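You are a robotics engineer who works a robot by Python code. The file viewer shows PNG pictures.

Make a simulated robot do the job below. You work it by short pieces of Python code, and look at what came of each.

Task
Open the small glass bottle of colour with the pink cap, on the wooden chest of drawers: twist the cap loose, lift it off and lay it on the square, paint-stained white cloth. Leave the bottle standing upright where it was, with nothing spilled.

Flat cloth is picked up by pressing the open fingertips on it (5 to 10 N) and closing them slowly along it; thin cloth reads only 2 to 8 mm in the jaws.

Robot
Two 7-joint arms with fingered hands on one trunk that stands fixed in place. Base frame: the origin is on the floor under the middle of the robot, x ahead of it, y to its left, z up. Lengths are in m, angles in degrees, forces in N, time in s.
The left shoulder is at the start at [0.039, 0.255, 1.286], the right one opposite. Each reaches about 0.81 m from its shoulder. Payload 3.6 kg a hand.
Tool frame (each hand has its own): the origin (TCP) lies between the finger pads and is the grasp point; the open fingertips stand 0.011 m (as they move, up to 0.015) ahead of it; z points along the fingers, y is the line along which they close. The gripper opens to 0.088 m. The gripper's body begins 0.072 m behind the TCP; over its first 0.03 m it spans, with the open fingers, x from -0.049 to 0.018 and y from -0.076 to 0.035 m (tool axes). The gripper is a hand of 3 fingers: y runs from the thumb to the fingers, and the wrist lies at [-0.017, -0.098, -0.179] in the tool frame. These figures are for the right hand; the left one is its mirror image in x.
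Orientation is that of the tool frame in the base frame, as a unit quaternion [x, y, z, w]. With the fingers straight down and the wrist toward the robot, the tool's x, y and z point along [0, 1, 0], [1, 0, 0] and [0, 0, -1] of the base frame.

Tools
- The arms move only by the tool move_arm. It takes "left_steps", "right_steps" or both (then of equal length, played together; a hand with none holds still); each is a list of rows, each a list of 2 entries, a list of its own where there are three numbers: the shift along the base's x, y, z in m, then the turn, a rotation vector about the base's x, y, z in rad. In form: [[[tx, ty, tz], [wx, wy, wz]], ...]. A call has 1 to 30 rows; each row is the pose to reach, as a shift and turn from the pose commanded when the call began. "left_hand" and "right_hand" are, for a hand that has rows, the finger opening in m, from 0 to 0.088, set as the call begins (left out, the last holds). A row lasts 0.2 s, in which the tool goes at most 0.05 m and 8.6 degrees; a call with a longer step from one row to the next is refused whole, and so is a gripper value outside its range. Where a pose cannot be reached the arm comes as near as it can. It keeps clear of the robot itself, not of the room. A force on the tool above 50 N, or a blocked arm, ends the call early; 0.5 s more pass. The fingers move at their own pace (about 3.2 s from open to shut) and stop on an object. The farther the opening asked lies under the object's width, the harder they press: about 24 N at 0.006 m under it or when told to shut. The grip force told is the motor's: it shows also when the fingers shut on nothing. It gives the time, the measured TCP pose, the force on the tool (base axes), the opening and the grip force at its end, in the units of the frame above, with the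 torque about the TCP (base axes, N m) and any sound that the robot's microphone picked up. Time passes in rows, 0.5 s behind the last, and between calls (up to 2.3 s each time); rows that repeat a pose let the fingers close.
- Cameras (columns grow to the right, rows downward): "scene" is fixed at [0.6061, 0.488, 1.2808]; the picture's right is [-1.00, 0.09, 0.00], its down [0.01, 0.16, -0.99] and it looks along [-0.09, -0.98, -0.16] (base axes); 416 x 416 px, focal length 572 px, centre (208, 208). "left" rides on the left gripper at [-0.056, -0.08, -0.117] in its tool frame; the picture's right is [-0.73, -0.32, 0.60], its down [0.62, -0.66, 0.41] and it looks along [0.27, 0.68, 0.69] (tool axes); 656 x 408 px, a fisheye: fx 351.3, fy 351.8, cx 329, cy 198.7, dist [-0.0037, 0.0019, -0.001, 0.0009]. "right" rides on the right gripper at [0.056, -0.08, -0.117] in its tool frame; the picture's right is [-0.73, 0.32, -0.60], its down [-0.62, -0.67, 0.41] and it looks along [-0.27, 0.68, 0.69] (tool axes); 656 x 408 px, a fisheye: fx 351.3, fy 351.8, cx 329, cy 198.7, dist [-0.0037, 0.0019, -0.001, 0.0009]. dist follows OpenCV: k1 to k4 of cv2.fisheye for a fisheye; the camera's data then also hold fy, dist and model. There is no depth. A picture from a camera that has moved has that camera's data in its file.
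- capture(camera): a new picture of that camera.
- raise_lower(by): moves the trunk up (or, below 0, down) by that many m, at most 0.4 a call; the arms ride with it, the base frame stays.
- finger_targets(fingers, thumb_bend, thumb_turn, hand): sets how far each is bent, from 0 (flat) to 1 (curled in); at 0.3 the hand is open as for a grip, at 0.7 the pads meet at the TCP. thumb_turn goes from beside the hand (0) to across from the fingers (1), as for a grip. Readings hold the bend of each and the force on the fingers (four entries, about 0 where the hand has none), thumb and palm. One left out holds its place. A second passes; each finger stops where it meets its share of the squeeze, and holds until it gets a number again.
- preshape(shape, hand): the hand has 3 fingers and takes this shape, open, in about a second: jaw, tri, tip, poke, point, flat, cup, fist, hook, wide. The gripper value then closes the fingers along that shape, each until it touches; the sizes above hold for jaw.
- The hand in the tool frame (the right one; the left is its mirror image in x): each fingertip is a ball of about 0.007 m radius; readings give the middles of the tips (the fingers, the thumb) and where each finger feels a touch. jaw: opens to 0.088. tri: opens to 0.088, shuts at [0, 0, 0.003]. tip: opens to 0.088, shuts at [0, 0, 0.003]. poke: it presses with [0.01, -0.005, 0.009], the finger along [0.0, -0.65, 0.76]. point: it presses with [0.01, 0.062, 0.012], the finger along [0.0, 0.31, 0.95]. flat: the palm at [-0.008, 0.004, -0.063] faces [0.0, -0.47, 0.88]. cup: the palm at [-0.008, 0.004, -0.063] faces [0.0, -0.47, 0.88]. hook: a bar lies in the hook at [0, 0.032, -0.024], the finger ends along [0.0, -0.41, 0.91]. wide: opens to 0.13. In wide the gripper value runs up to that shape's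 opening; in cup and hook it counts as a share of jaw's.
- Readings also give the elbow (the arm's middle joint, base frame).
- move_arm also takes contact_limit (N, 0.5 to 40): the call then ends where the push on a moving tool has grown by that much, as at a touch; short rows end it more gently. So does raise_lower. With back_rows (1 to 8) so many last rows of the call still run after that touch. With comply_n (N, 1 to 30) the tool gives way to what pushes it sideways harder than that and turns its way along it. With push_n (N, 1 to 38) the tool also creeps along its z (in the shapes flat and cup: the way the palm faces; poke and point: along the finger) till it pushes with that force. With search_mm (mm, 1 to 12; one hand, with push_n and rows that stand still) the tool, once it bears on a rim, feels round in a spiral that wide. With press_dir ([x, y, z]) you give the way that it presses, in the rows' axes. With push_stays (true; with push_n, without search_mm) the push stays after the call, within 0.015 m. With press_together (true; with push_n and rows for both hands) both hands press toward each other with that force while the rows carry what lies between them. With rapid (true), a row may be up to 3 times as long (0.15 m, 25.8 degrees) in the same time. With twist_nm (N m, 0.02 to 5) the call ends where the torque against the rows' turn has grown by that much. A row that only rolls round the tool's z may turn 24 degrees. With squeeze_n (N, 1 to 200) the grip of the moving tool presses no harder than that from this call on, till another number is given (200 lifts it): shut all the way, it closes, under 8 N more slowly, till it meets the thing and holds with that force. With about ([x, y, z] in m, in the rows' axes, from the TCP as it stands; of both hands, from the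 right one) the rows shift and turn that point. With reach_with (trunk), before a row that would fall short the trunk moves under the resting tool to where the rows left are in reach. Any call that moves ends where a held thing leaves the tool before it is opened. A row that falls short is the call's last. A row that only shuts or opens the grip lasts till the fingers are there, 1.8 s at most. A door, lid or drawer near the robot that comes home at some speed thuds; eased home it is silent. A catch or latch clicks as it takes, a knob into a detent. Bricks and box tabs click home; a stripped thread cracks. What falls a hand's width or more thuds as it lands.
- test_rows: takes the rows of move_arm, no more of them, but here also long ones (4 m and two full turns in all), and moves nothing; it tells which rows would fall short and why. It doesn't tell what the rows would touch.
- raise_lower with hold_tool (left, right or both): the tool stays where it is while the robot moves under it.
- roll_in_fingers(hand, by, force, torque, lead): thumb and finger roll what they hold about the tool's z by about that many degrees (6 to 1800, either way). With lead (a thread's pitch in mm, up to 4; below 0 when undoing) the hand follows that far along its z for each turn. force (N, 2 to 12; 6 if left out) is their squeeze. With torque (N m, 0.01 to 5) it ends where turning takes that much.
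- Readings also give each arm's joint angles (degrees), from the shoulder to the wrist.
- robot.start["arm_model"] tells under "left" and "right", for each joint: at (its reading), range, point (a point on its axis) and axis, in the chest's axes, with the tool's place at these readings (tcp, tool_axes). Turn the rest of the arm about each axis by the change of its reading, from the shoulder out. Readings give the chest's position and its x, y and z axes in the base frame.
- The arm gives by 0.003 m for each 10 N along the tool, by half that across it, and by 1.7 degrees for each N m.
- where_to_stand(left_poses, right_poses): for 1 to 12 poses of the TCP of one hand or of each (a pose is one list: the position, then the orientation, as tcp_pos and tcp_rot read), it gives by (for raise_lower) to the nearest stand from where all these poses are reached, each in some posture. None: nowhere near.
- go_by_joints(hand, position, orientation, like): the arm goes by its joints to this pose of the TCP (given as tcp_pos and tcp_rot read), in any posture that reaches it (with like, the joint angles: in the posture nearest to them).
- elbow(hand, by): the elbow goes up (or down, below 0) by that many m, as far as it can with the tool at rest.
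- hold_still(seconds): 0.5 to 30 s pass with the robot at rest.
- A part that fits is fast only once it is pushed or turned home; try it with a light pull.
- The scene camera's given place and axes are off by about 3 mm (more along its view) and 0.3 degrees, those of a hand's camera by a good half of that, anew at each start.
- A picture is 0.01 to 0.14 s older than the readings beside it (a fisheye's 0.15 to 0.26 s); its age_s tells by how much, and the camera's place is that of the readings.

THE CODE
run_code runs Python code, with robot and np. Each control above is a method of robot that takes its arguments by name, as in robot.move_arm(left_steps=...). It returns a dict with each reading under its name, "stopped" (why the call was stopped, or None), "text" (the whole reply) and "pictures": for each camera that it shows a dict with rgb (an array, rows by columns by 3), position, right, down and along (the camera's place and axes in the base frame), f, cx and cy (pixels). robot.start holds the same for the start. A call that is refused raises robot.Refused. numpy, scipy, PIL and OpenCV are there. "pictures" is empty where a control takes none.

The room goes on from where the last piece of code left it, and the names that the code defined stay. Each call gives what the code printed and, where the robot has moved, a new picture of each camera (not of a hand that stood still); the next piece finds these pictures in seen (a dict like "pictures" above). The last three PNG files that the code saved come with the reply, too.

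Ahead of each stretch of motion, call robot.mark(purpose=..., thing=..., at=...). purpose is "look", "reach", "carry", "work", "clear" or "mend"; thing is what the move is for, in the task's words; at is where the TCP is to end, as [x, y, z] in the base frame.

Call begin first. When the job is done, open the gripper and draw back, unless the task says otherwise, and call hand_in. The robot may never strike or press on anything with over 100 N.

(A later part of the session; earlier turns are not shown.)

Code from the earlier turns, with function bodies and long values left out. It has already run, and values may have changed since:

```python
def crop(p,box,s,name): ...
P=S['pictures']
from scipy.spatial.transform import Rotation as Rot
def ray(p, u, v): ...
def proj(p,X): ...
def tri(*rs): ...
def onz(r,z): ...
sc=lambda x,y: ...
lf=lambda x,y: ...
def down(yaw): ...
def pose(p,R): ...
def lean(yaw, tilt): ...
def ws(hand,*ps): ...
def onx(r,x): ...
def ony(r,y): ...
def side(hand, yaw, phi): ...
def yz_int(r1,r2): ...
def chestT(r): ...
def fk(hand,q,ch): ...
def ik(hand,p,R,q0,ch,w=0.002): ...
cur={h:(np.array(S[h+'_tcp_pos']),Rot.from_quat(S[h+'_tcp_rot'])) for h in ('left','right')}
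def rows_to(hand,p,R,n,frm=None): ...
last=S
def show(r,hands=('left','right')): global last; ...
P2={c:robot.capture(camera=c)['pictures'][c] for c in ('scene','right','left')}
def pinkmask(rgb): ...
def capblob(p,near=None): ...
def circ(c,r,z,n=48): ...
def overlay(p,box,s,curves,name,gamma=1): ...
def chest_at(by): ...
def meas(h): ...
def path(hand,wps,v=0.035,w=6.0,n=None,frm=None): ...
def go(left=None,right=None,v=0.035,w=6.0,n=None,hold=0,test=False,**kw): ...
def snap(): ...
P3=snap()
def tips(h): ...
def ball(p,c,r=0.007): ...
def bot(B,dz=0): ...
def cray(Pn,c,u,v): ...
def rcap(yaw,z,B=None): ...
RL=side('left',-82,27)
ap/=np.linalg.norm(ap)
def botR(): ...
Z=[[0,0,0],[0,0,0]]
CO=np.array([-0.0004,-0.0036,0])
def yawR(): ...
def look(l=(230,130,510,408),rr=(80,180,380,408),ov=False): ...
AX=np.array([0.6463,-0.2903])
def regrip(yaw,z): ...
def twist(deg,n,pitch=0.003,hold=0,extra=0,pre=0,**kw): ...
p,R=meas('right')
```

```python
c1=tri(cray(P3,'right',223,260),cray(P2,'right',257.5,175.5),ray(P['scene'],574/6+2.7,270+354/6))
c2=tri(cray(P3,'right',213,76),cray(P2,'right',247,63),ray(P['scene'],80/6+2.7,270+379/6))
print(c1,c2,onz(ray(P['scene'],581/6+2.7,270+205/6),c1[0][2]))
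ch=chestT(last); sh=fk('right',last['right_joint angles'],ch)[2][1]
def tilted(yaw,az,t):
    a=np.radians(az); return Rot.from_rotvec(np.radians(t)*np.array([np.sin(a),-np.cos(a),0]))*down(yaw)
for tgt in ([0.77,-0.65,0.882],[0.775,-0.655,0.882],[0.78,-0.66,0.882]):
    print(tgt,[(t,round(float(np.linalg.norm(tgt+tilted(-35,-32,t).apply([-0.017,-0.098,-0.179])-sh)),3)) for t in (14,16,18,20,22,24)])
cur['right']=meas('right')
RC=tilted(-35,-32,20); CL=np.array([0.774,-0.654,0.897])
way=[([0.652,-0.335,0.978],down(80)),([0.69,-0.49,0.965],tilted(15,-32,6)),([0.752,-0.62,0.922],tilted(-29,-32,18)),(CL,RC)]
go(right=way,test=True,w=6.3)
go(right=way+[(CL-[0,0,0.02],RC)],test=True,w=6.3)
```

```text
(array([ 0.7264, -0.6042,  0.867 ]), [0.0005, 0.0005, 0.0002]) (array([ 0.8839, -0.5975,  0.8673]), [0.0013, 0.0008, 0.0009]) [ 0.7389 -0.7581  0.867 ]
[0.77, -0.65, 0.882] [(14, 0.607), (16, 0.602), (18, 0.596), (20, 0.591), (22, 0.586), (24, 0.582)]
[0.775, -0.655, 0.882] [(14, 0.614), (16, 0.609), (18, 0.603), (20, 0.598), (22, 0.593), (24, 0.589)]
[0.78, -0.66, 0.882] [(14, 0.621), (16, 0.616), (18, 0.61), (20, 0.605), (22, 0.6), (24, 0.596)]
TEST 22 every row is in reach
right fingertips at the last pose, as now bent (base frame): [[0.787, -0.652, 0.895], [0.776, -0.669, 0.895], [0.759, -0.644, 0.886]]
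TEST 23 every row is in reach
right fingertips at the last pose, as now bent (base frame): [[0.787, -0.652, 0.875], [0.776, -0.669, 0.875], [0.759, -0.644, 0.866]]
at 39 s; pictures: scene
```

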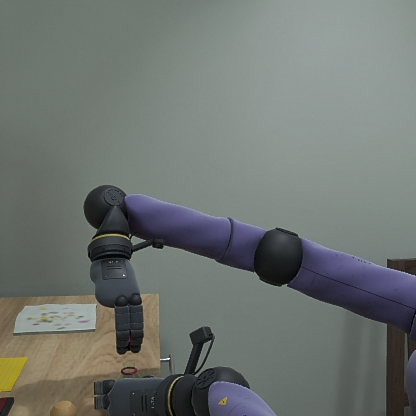

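```python
RC=tilted(-35,-32,19); CL=np.array([0.772,-0.651,0.896])
way=[([0.652,-0.335,0.978],down(80)),([0.69,-0.49,0.965],tilted(15,-32,6)),([0.752,-0.62,0.922],tilted(-29,-32,17)),(CL,RC)]
robot.mark(purpose='carry',thing='pink cap',at=[0.772,-0.651,0.882])
r=go(right=way,w=6.3)
assert r and r['stopped'] is None
r=go(right=[(CL-[0,0,0.02],RC)],n=8,contact_limit=3)
P13=snap()
overlay(P13['right'],(170,160,420,400),4,[],'a.png',0.7)
overlay(P13['scene'],(5,270,125,350),9,[],'b.png',0.7)
overlay(P13['left'],(490,140,610,260),9,[],'c.png',0.7)
```

```text
t 44.6 stopped None chest [0.1238, -0.0006, 0.9867] [0.9507, 0.0007, -0.31] [-0.129, 0.629]
  right [0.7713, -0.6517, 0.8948] [0.876, 0.454, 0.082, 0.14] F [0.5, -0.9, 0.4] M [0.0, 0.0, -0.02] w 0.0097 gf 18.0 ff [4.9, 15.3, 0.1, 0.0, 18.4, 0.0] 
     q [119.0, 46.8, -106.4, 29.5, 79.7, -39.8, 27.1] elbow [0.3678, -0.4632, 1.0196] tips [[0.01, 0.0087, 0.0035], [-0.0096, 0.0087, 0.0038], [0.0, -0.022, 0.0032]]
  extra {'left_touch': [[-0.0089, 0.0117, 0.0007], [0.0088, 0.012, 0.0042], [0.0004, -0.0214, 0.002]], 'right_touch': [[0.0053, 0.0054, 0.0043], [-0.0073, 0.0051, 0.0042], [-0.0009, -0.0158, 0.0021]], "right joints allow a turn about the tool's z of": [20.0, 0.0]}
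t 46.8 stopped stopped in row 8 (right hand): the force on the tool changed by as much as was asked; the commanded pose now lies on the row's line, as far along as the tool got chest [0.1236, -0.0005, 0.9867] [0.9508, 0.0005, -0.3098] [-0.13, 0.628]
  right [0.7706, -0.6507, 0.8804] [0.876, 0.454, 0.082, 0.139] F [0.1, -0.3, 1.9] M [0.01, -0.02, 0.0] w 0.0088 gf 20.4 ff [8.7, 16.4, 0.0, 0.1, 22.3, 0.0] 
     q [117.6, 47.8, -106.4, 31.6, 78.0, -38.7, 29.6] elbow [0.3654, -0.4681, 1.0131] tips [[0.01, 0.0087, 0.0035], [-0.01, 0.0105, 0.0049], [0.0011, -0.0204, 0.0029]]
  extra {'left_touch': [[-0.0093, 0.0115, 0.0013], [0.0087, 0.0118, 0.0043], [-0.0007, -0.0209, 0.0022]], 'right_touch': [[0.0057, 0.0063, 0.0042], [-0.0068, 0.0061, 0.0044], [-0.0002, -0.0149, 0.0033]], "right joints allow a turn about the tool's z of": [30.0, -10.0], 'stopped in row 8 (right hand)': "the force on the tool changed by as much as was asked; the commanded pose now lies on the row's line, as far along as the tool got"}
at 47 s; pictures: scene, right, a.png, b.png, c.png
```

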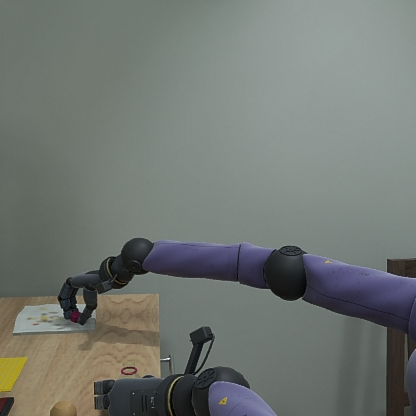

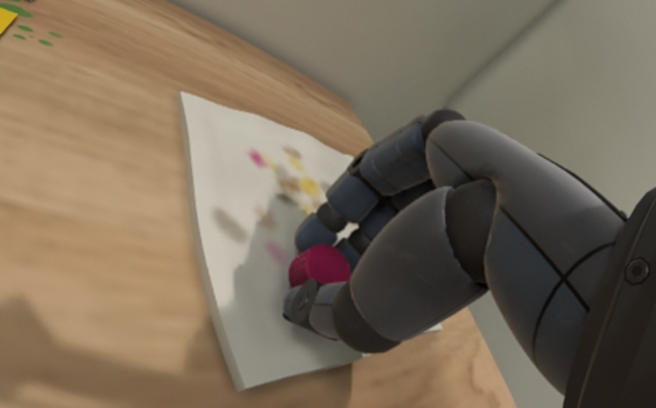

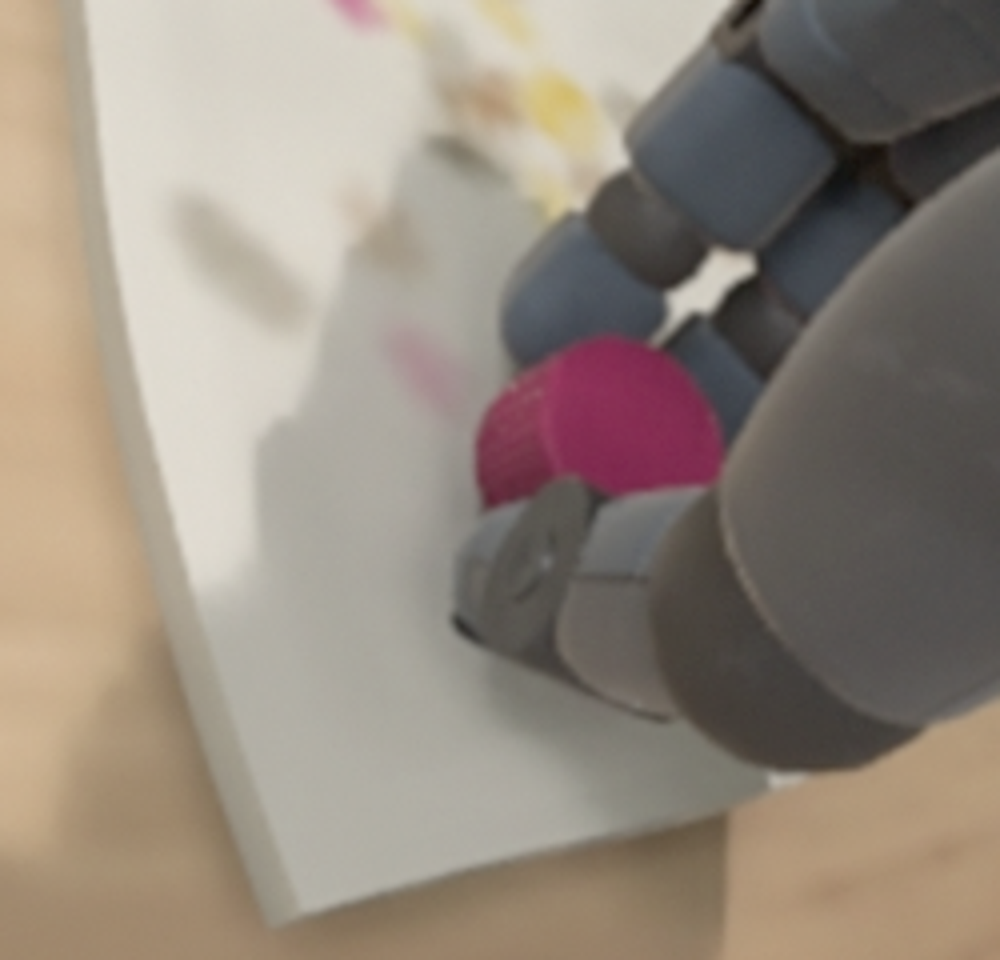

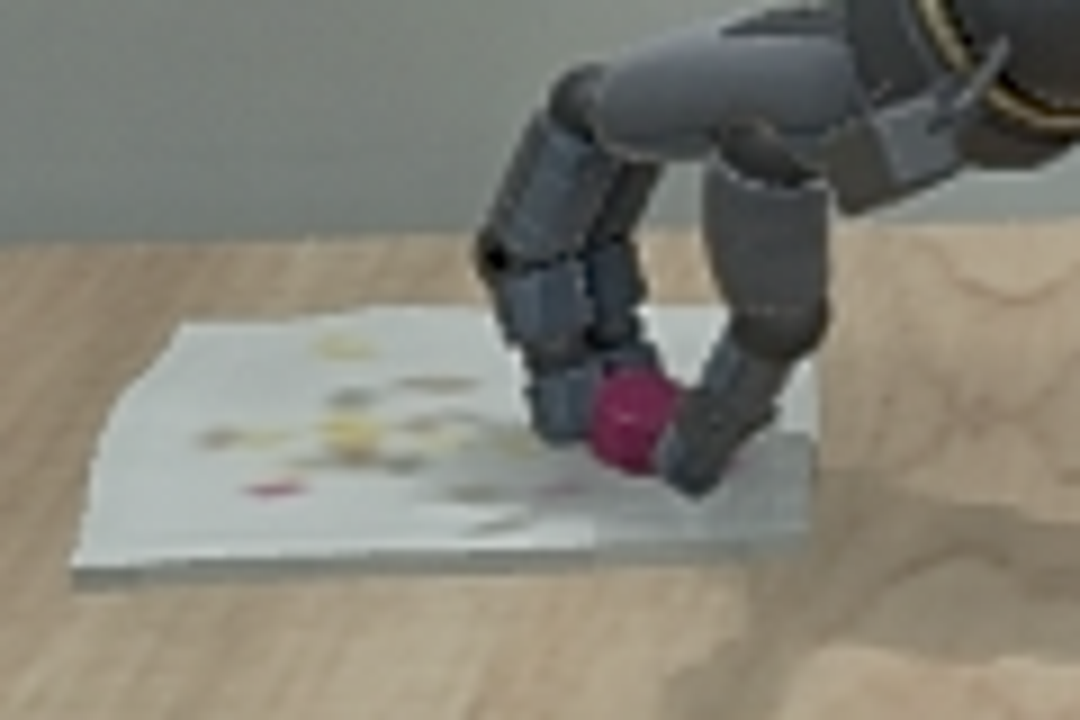

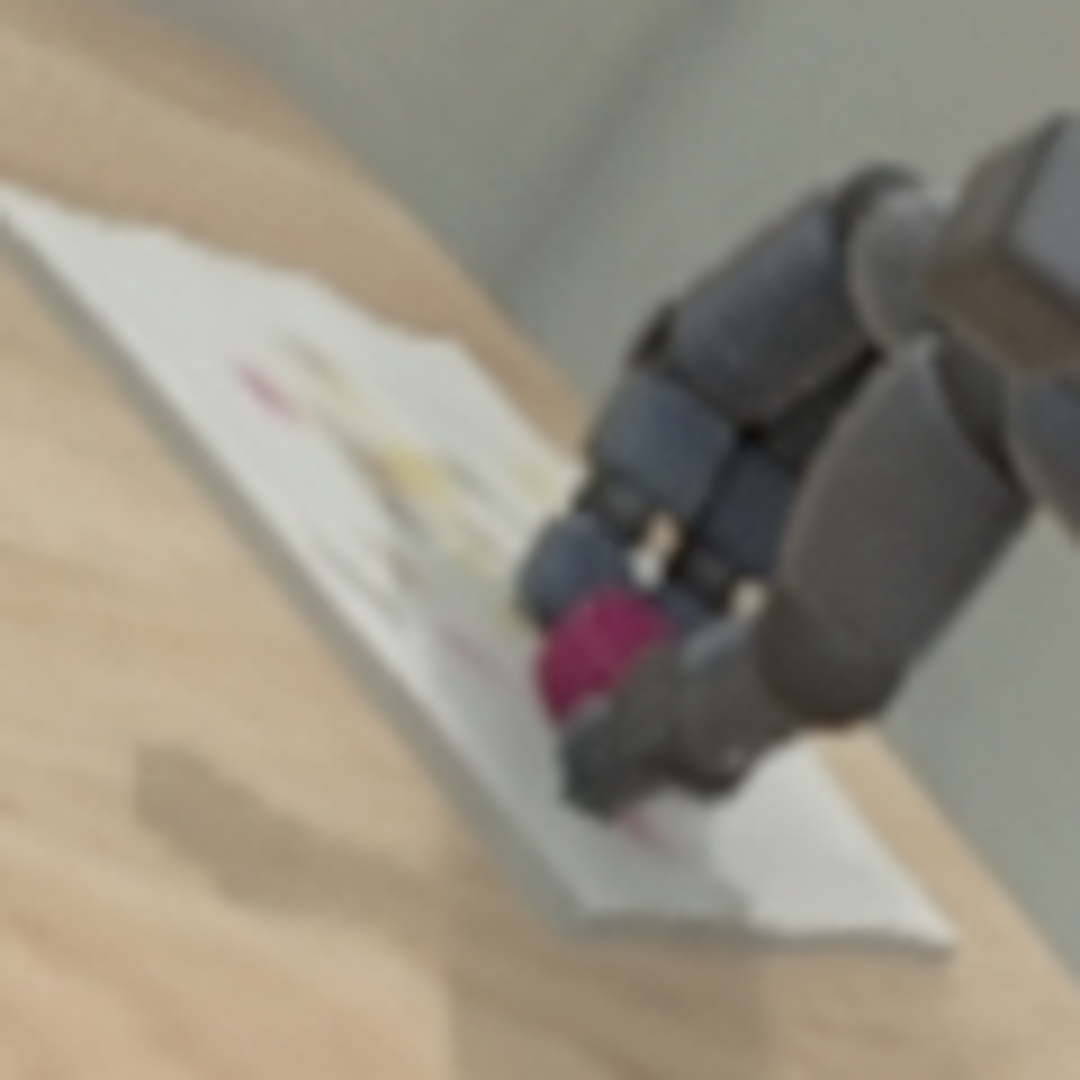

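```python
p,R=meas('right')
robot.mark(purpose='clear',thing='pink cap',at=(p+[-0.012,0.009,0.036]).tolist())
rows=[[[0,0,dz],[0,0,0]] for dz in (0.0002,0.0004,0.0007,0.001,0.0015,0.002,0.003)]
rows+=[[[-0.001,0.0007,0.008],[0,0,0]],[[-0.003,0.002,0.017],[0,0,0]],[[-0.007,0.005,0.027],[0,0,0]],[[-0.012,0.009,0.036],[0,0,0]]]
t=robot.test_rows(right_steps=rows)['text'];print(t); assert t.startswith('every')
r=robot.move_arm(right_steps=rows,right_hand=0.04); show(r); cur['right']=meas('right')
P14=snap()
overlay(P14['right'],(170,160,420,400),4,[],'a.png',0.7)
overlay(P14['scene'],(5,270,165,416),7,[],'b.png',0.7)
def bot2(B,z0=0.86): return [circ(B,.0165,z0),circ(B,.0165,z0+0.046),circ(B,.0118,z0+0.0625),circ(B,.009,z0+0.076)]
overlay(P14['left'],(230,100,510,380),4,bot2([0.6445,-0.2905]),'c.png',0.7)
```

```text
every row is in reach
right fingertips at the last pose, as now bent (base frame): [[0.773, -0.64, 0.915], [0.762, -0.657, 0.915], [0.745, -0.632, 0.906]]
t 50.9 stopped None chest [0.1238, -0.0006, 0.9867] [0.9507, 0.0006, -0.31] [-0.13, 0.628]
  left [0.6489, -0.2891, 0.888] [0.562, 0.64, -0.344, 0.396] F [0.1, -0.5, 0.6] M [0.03, 0.03, 0.0] w 0.0192 gf 24.3 ff [7.2, 17.1, 0.0, 0.0, 24.3, 0.0] 
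     q [102.1, -16.7, -87.0, 59.1, 28.4, -39.5, 133.2] elbow [0.4256, 0.1377, 0.9533] tips [[-0.01, 0.0156, 0.0033], [0.0102, 0.0166, 0.0031], [-0.0006, -0.0265, 0.0029]]
  right [0.76, -0.6413, 0.916] [0.876, 0.454, 0.082, 0.139] F [0.1, -0.2, -0.2] M [0.01, 0.01, 0.03] w 0.0402 gf 0.1 ff [0.0, 0.0, 0.0, 0.0, 0.0, 0.0] 
     q [123.4, 51.7, -107.1, 40.7, 73.0, -43.7, 34.3] elbow [0.3474, -0.483, 1.0319] tips [[0.0101, 0.0268, 0.0037], [-0.01, 0.0271, 0.0036], [0.0001, -0.0286, 0.0033]]
  extra {'left_touch': [[-0.0093, 0.0118, 0.0012], [0.0091, 0.0125, 0.0047], [0.0006, -0.0206, 0.002]], "right joints allow a turn about the tool's z of": [40.0, -10.0]}
at 51 s; pictures: scene, right, a.png, b.png, c.png
```

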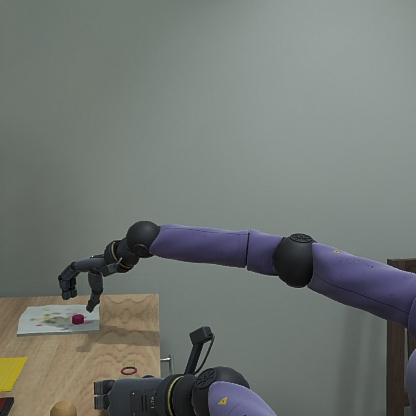

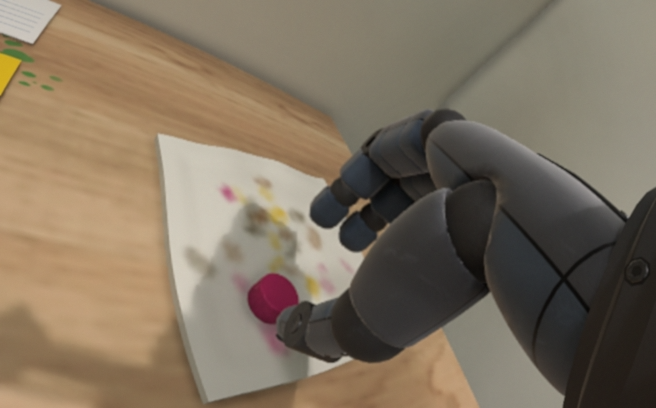

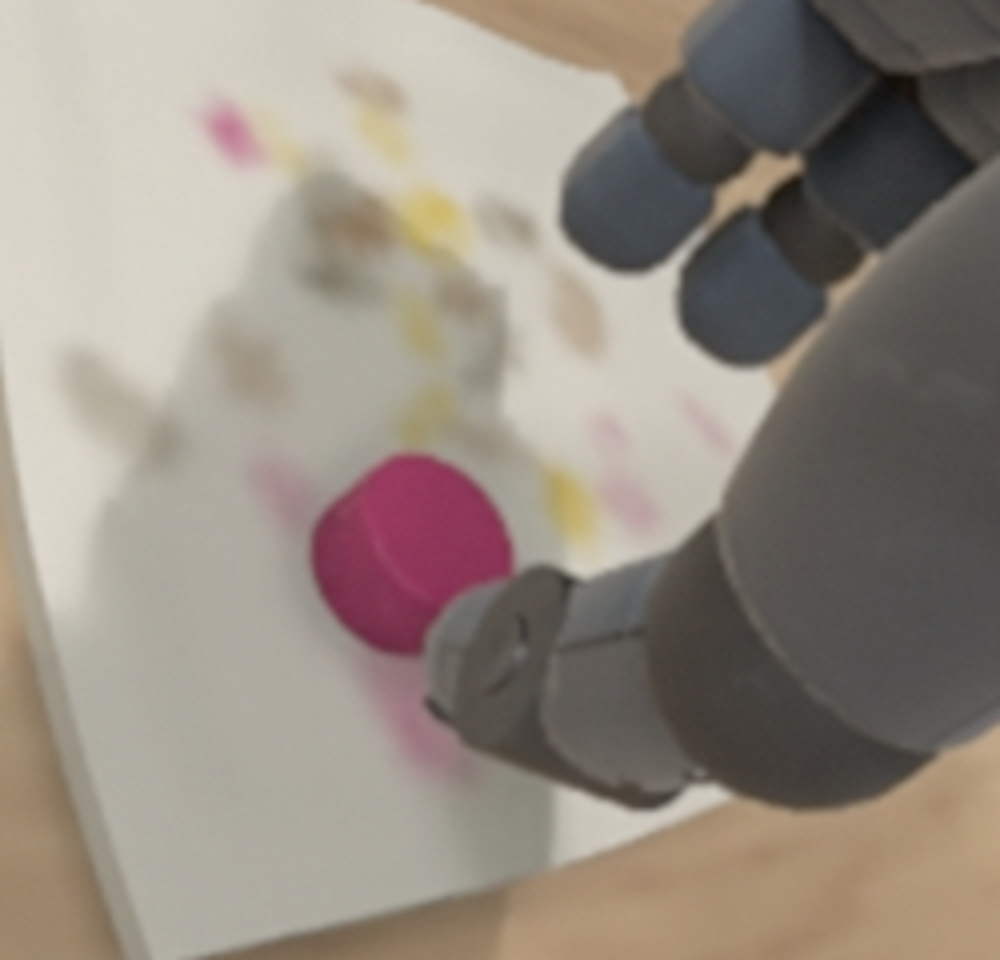

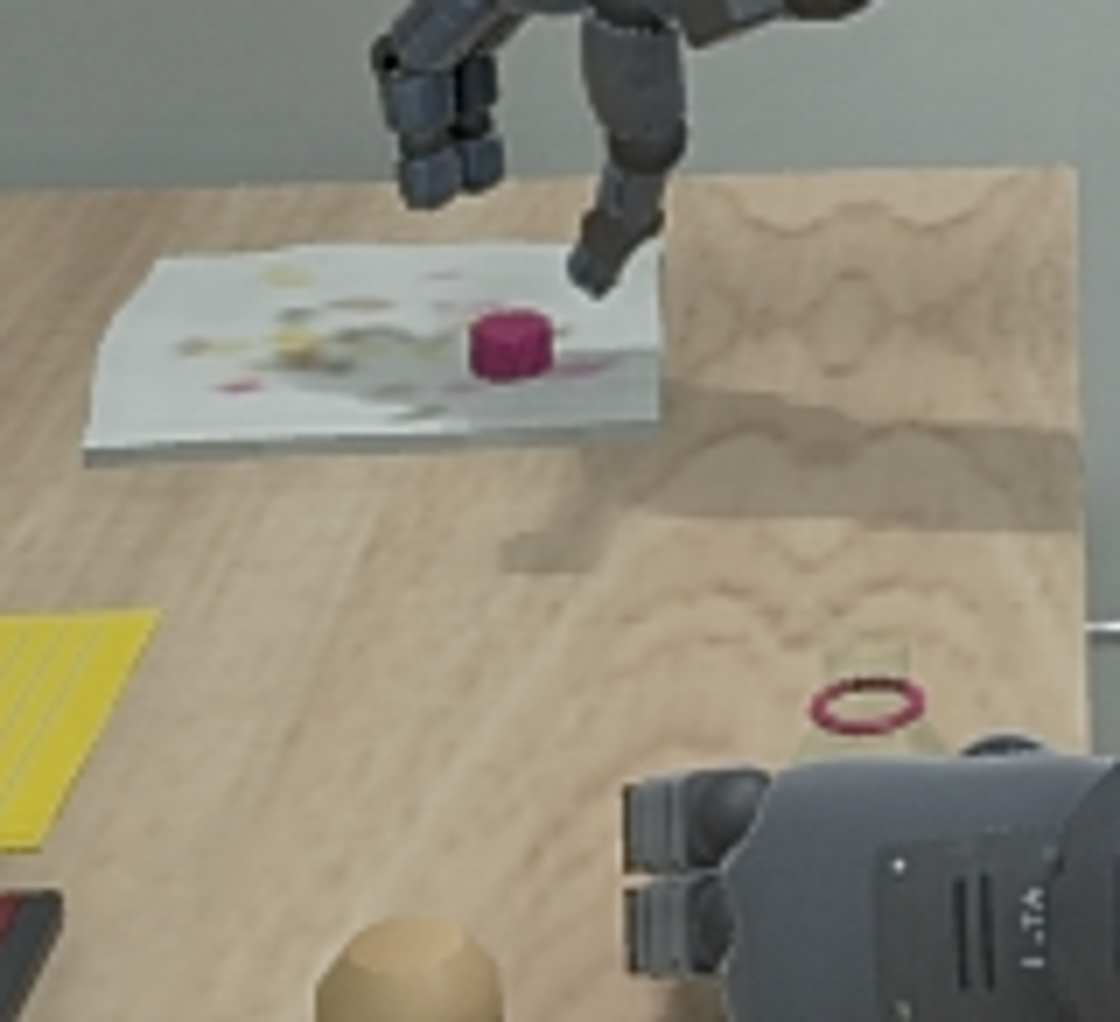

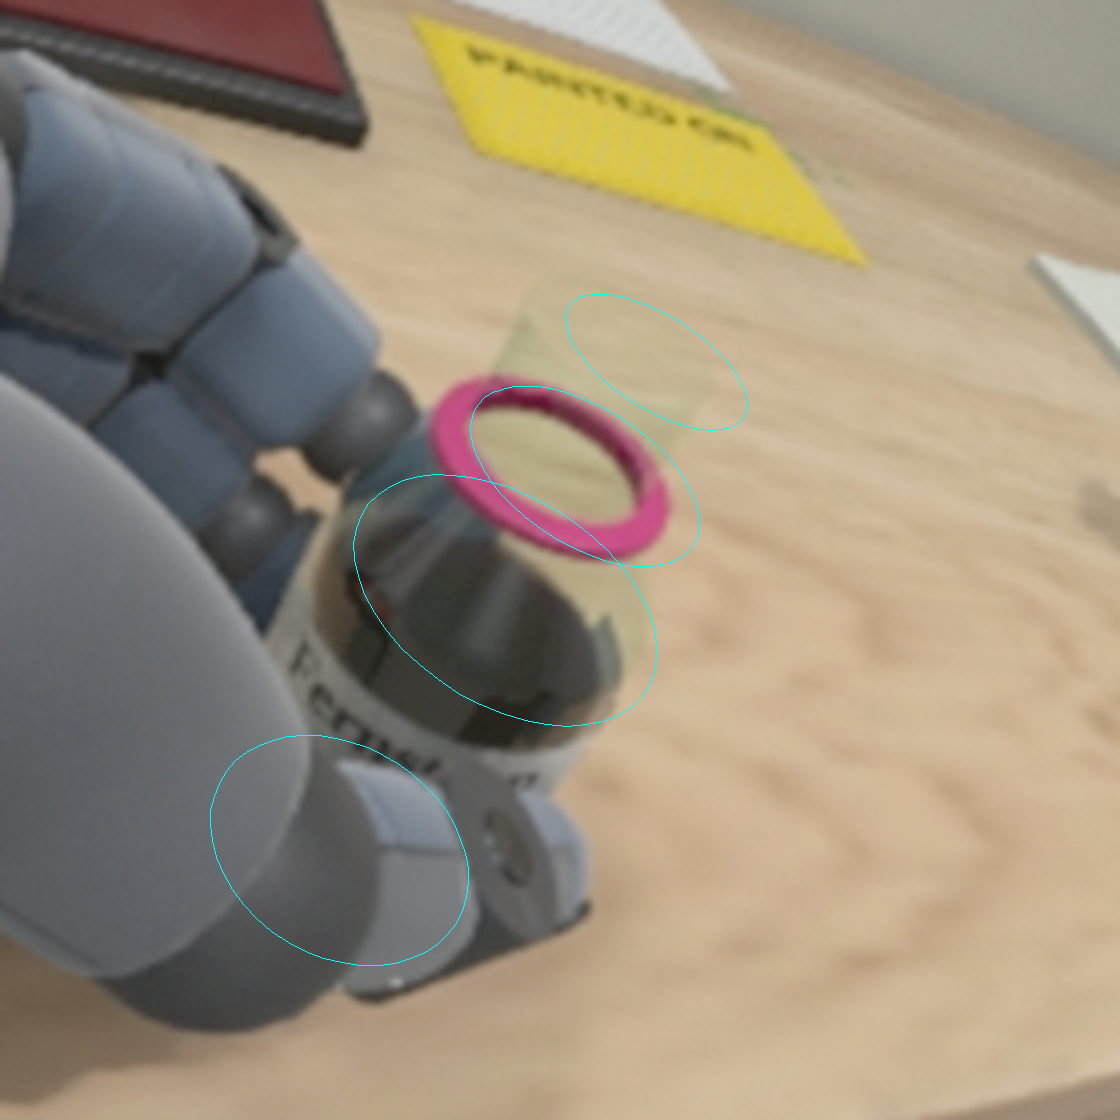

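```python
AX=np.array([0.6458,-0.2898]); cur['left']=meas('left')
robot.mark(purpose='reach',thing='open glass bottle',at=rcap(-55,0.90,AX)[0].tolist())
way=[([0.725,-0.575,0.955],tilted(-37,-32,13)),([0.662,-0.37,0.972],down(-50)),rcap(-55,0.963,AX)]
r=go(right=way,left=[cur['left']],n=14,right_hand=0.062,left_hand=0.058)
P15=snap()
overlay(P15['right'],(130,160,420,408),4,bot2(AX),'a.png',0.7)
overlay(P15['scene'],(80,316,180,416),9,bot2(AX+[0.0045,0]),'b.png',0.7)
overlay(P15['left'],(230,100,510,380),4,bot2(AX),'c.png',0.7)
```

```text
t 54.6 stopped None chest [0.1242, -0.0013, 0.9854] [0.9505, 0.0004, -0.3108] [-0.13, 0.628]
  left [0.6488, -0.2891, 0.8878] [0.562, 0.64, -0.344, 0.396] F [-0.4, 0.1, -0.1] M [0.01, -0.03, -0.01] w 0.0568 gf 0.1 ff [0.0, 0.1, 0.1, 0.1, 0.0, 0.0] 
     q [102.2, -16.8, -87.0, 59.1, 28.5, -39.5, 133.2] elbow [0.4282, 0.135, 0.9553] tips [[-0.0101, 0.0362, 0.004], [0.01, 0.0352, 0.0041], [0.0, -0.0377, 0.0016]]
  right [0.6488, -0.2931, 0.9618] [0.953, 0.304, -0.002, 0.0] F [0.4, 0.0, 0.3] M [0.0, 0.02, -0.04] w 0.0635 gf 0.0 ff [0.0, 0.1, 0.0, 0.0, 0.0, 0.0] 
     q [140.2, 37.4, -107.3, 89.8, 78.5, -101.1, 99.1] elbow [0.3653, -0.4225, 1.1175] tips [[0.0095, 0.0381, 0.0038], [-0.0104, 0.0387, 0.0041], [-0.0003, -0.0399, 0.0029]]
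  extra {"left joints allow a turn about the tool's z of": [70.0, -30.0], "right joints allow a turn about the tool's z of": [70.0, -160.0]}
at 55 s; pictures: scene, right, left, a.png, b.png, c.png
```

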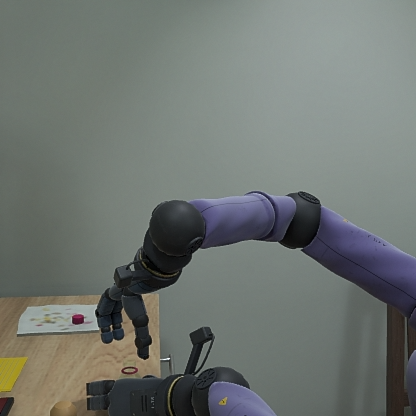

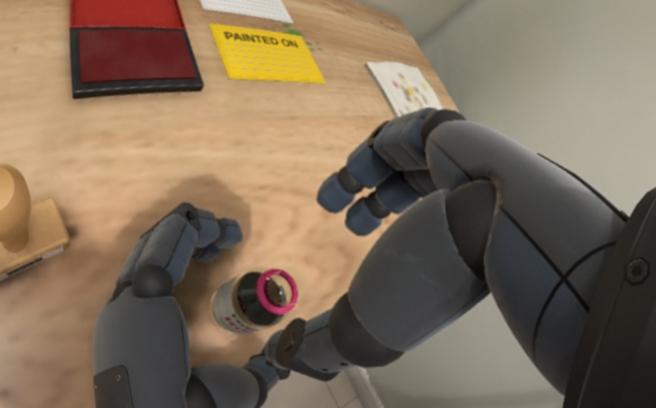

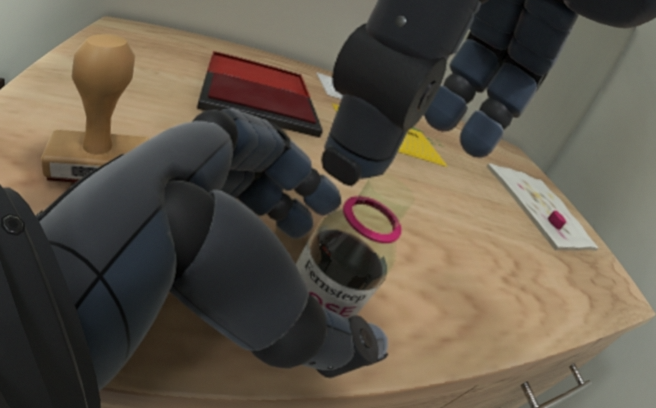

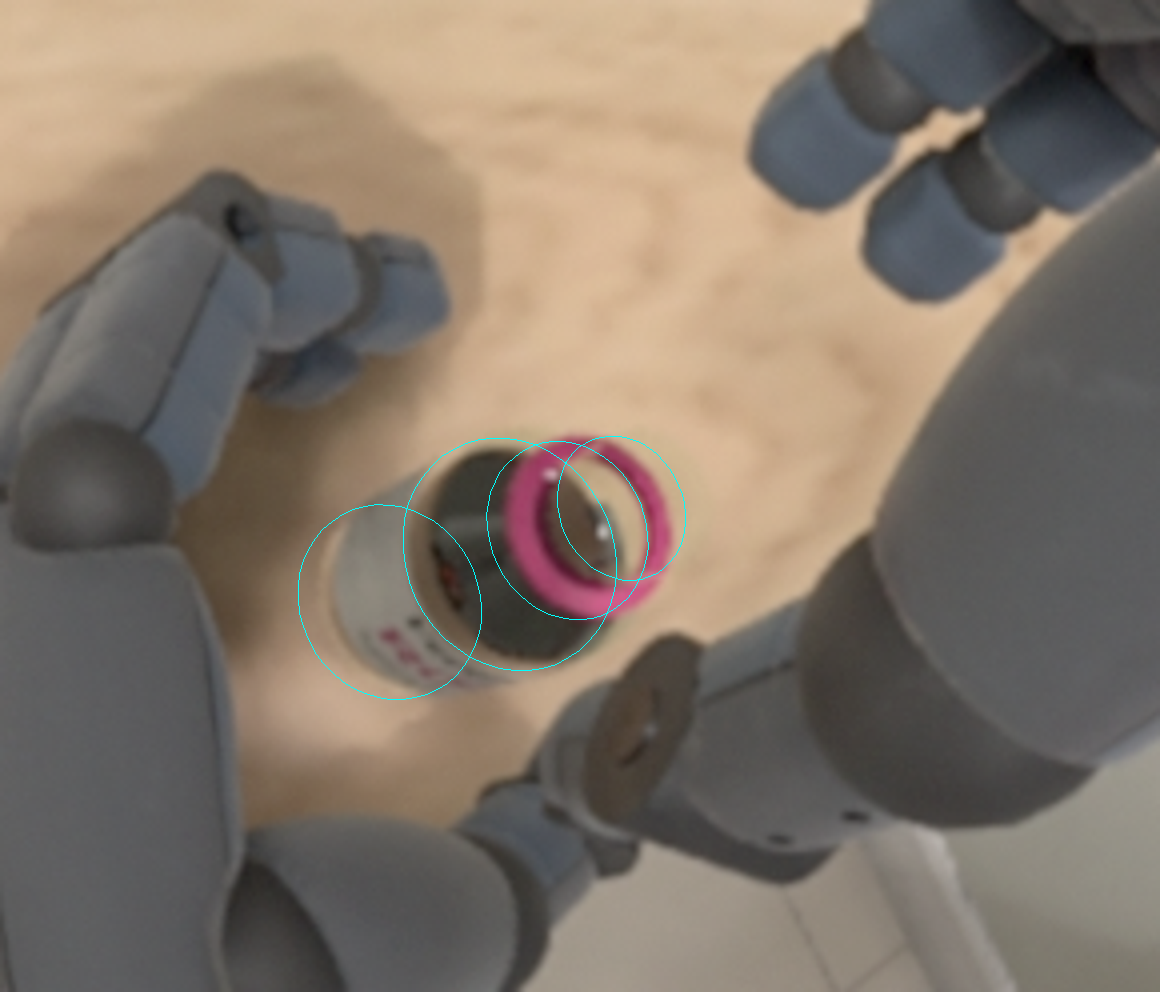

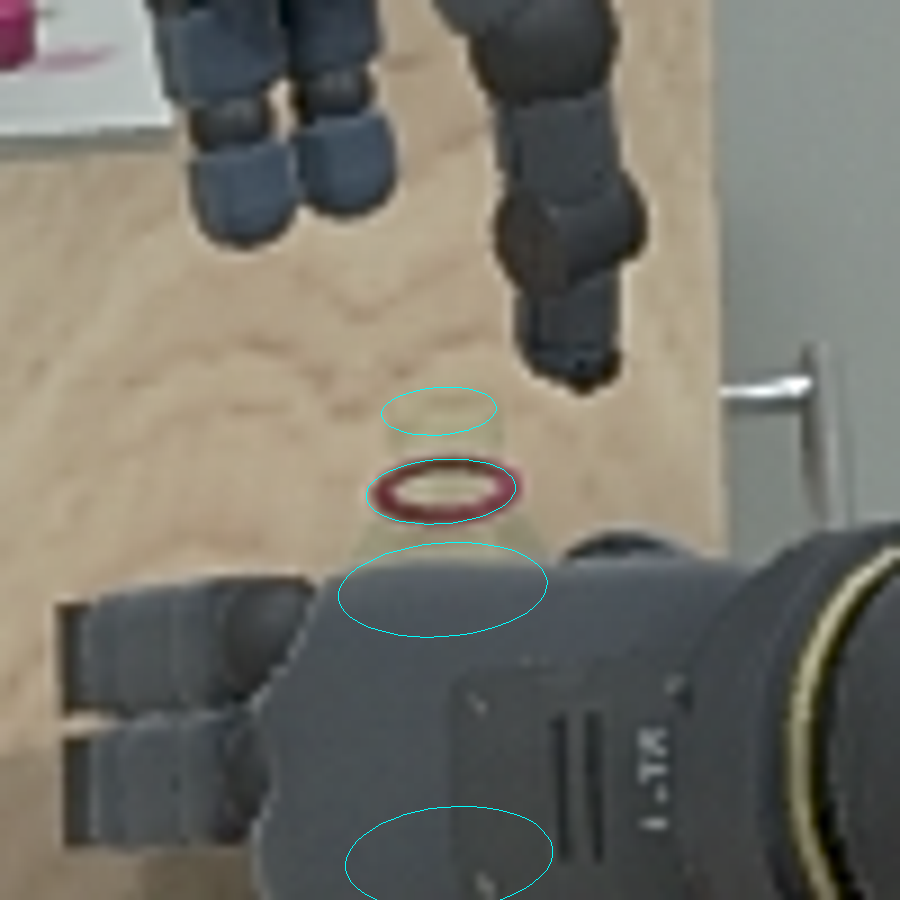

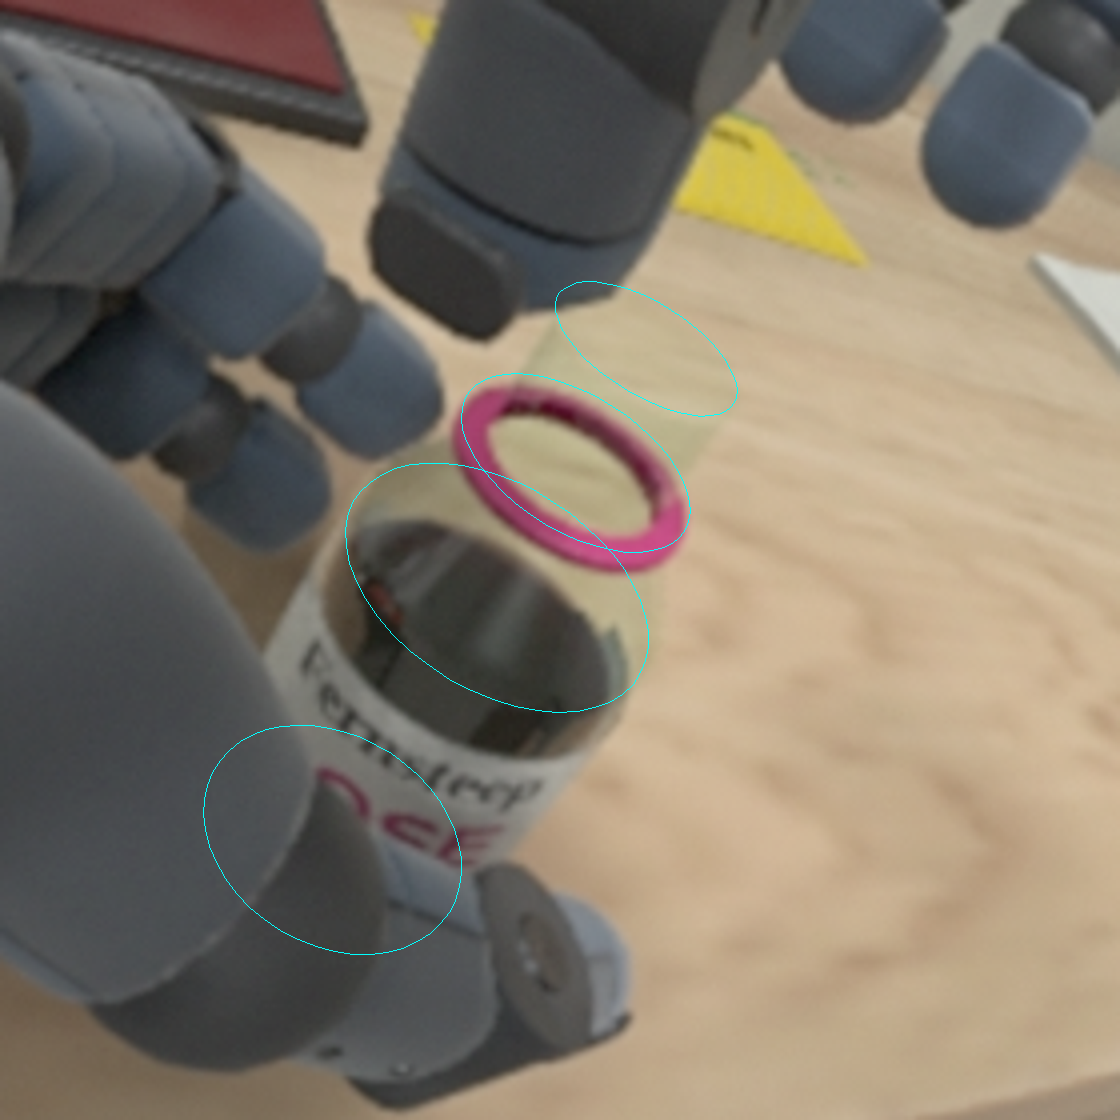

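```python
AX=np.array([0.6449,-0.2908])
cur['left']=meas('left');cur['right']=meas('right')
pl=cur['left'][0]
Lw=[(pl-0.04*ap+[0,0,0.003],RL),([0.617,-0.205,0.905],RL),([0.575,-0.15,0.955],RL)]
Lr=path('left',Lw,n=9); Lr+= [Lr[-1]]*2
Rr=[Z]*5+path('right',[rcap(-55,0.902,AX)],n=6)
t=robot.test_rows(left_steps=Lr,right_steps=Rr)['text'];print(t); assert t.startswith('every')
robot.mark(purpose='reach',thing='open glass bottle',at=rcap(-55,0.902,AX)[0].tolist())
r=robot.move_arm(left_steps=Lr,right_steps=Rr,right_hand=0.054); show(r)
cur['left']=meas('left');cur['right']=meas('right')
P16=snap()
overlay(P16['right'],(180,130,470,408),4,bot2(AX),'a.png',0.7)
overlay(P16['scene'],(80,316,180,416),9,bot2(AX+[0.0045,0]),'b.png',0.7)
overlay(P16['left'],(330,80,560,330),4,bot2(AX),'c.png',0.7)
```

```text
every row is in reach
left fingertips at the last pose, as now bent (base frame): [[0.613, -0.153, 0.962], [0.611, -0.144, 0.945], [0.539, -0.157, 0.954]]
right fingertips at the last pose, as now bent (base frame): [[0.676, -0.32, 0.899], [0.66, -0.331, 0.899], [0.623, -0.261, 0.9]]
t 57.3 stopped None chest [0.1226, -0.0008, 0.9868] [0.9509, 0.0003, -0.3096] [-0.13, 0.628]
  left [0.5767, -0.1492, 0.9549] [0.559, 0.643, -0.342, 0.397] F [-0.1, 0.0, 0.4] M [-0.01, 0.0, 0.0] w 0.0568 gf 0.2 ff [0.1, 0.0, 0.0, 0.1, 0.0, 0.0] 
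     q [107.2, 11.7, -81.7, 107.0, 31.3, -60.2, 140.0] elbow [0.4468, 0.2863, 0.9848] tips [[-0.0101, 0.0362, 0.004], [0.01, 0.0352, 0.0041], [0.0, -0.0377, 0.0016]]
  right [0.6468, -0.2929, 0.9028] [0.954, 0.301, 0.002, 0.002] F [0.9, 0.2, -0.5] M [-0.02, -0.02, 0.02] w 0.0545 gf 0.1 ff [0.0, 0.0, 0.0, 0.1, 0.0, 0.0] 
     q [134.4, 39.8, -108.8, 95.8, 74.0, -97.7, 105.7] elbow [0.3737, -0.4316, 1.09] tips [[0.0102, 0.034, 0.0047], [-0.0102, 0.0343, 0.0036], [0.0005, -0.0354, 0.0038]]
  extra {"left joints allow a turn about the tool's z of": [360.0, -100.0], "right joints allow a turn about the tool's z of": [80.0, -180.0]}
at 57 s; pictures: scene, right, left, a.png, b.png, c.png
```

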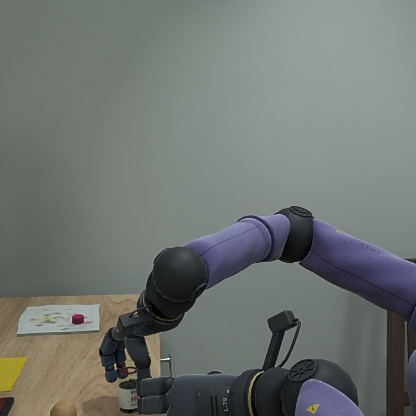

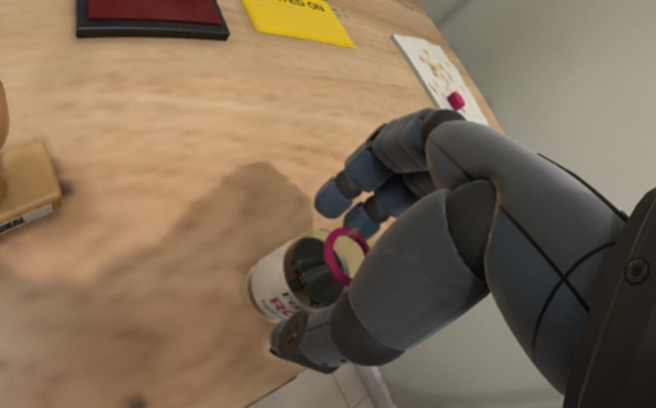

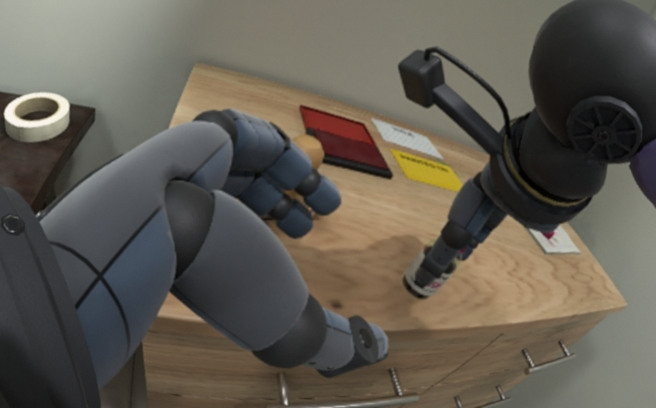

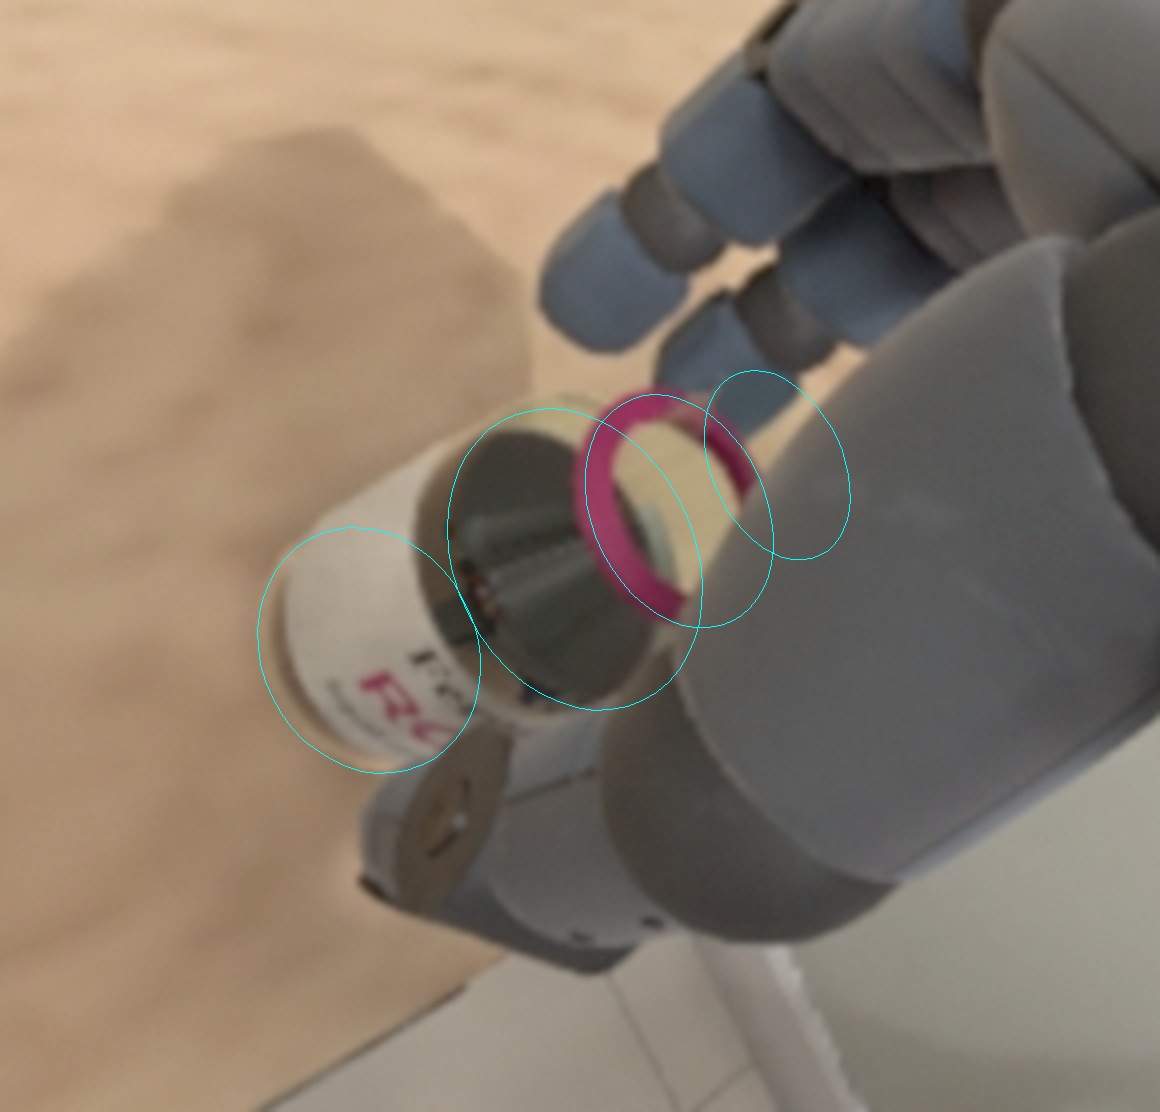

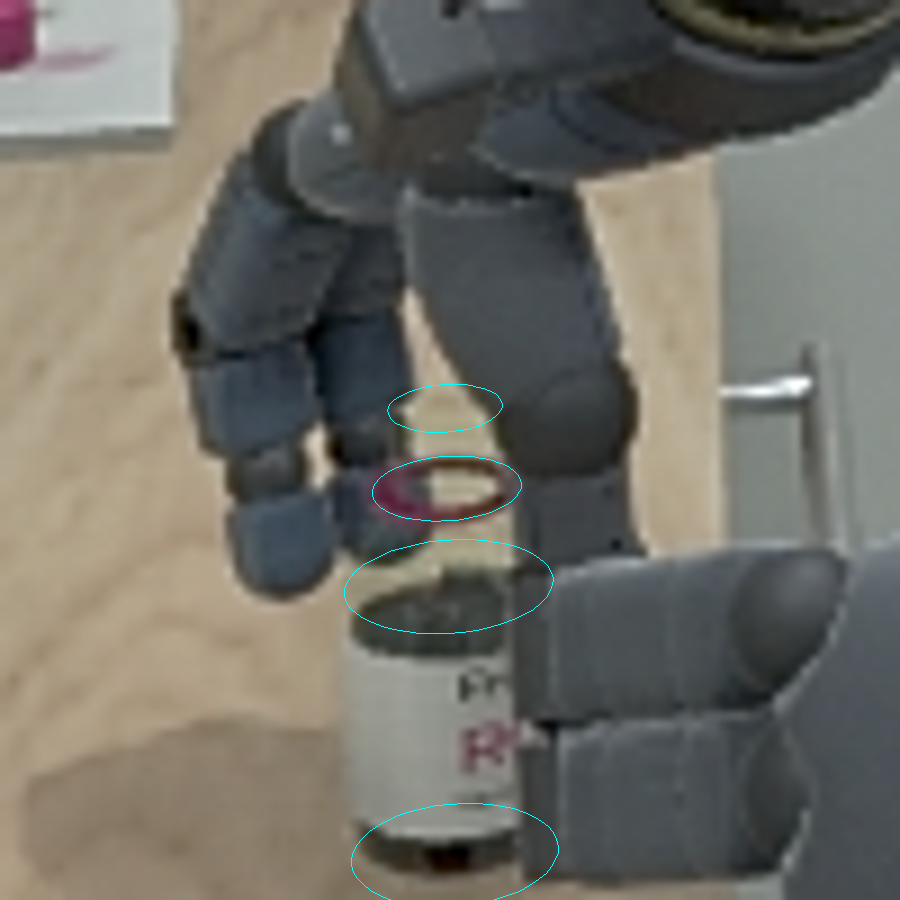

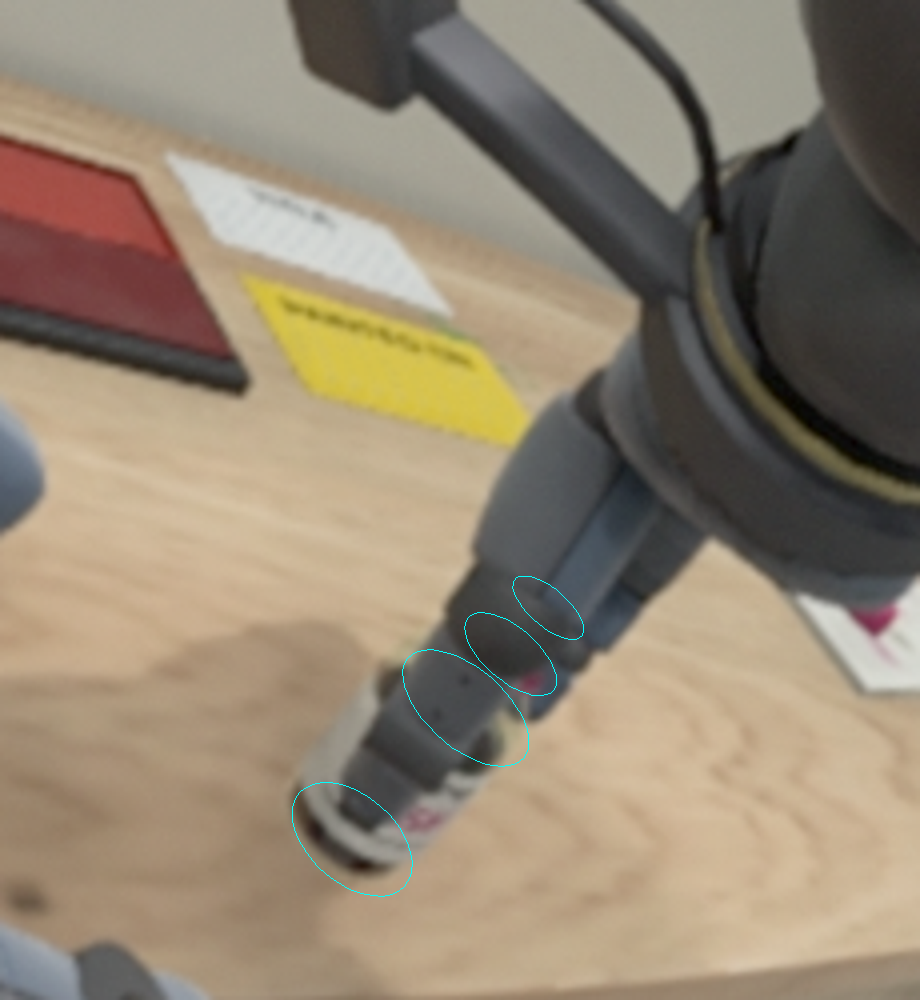

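```python
r=robot.move_arm(right_steps=[[[0.0007,-0.0008,0],[0,0,0]]]*9,right_hand=0.0,squeeze_n=16); show(r,('right',))
cur['right']=meas('right')
P17=snap()
overlay(P17['right'],(180,130,470,408),4,bot2(AX),'a.png',0.7)
overlay(P17['scene'],(80,316,180,416),9,bot2(AX+[0.0045,0]),'b.png',0.7)
print('cloth corner',onz(ray(P17['scene'],5+658/7+2.7,270+420/7),0.867))
```

```text
t 59.6 stopped None chest [0.1226, -0.0008, 0.9867] [0.9508, 0.0002, -0.3097] [-0.13, 0.628]
  right [0.6475, -0.2941, 0.9017] [0.954, 0.301, 0.002, 0.002] F [-0.6, 0.8, 0.0] M [-0.02, -0.01, 0.03] w 0.022 gf 15.8 ff [9.5, 6.2, 0.0, 0.1, 15.5, 0.1] 
     q [134.3, 39.7, -108.7, 95.4, 74.0, -97.6, 105.4] elbow [0.3737, -0.4316, 1.09] tips [[0.0097, 0.016, 0.0042], [-0.0107, 0.0163, 0.0042], [0.0003, -0.0246, 0.0025]]
  extra {'left_mean force': [-0.03, 0.09, -0.23], 'right_mean force': [0.36, -0.09, 0.12], 'right_touch': [[0.0076, 0.0119, 0.0044], [-0.0077, 0.0101, 0.0041], [-0.0006, -0.0197, 0.0033]], "right joints allow a turn about the tool's z of": [80.0, -180.0]}
cloth corner [ 0.7193 -0.5987  0.867 ]
at 60 s; pictures: scene, right, a.png, b.png
```

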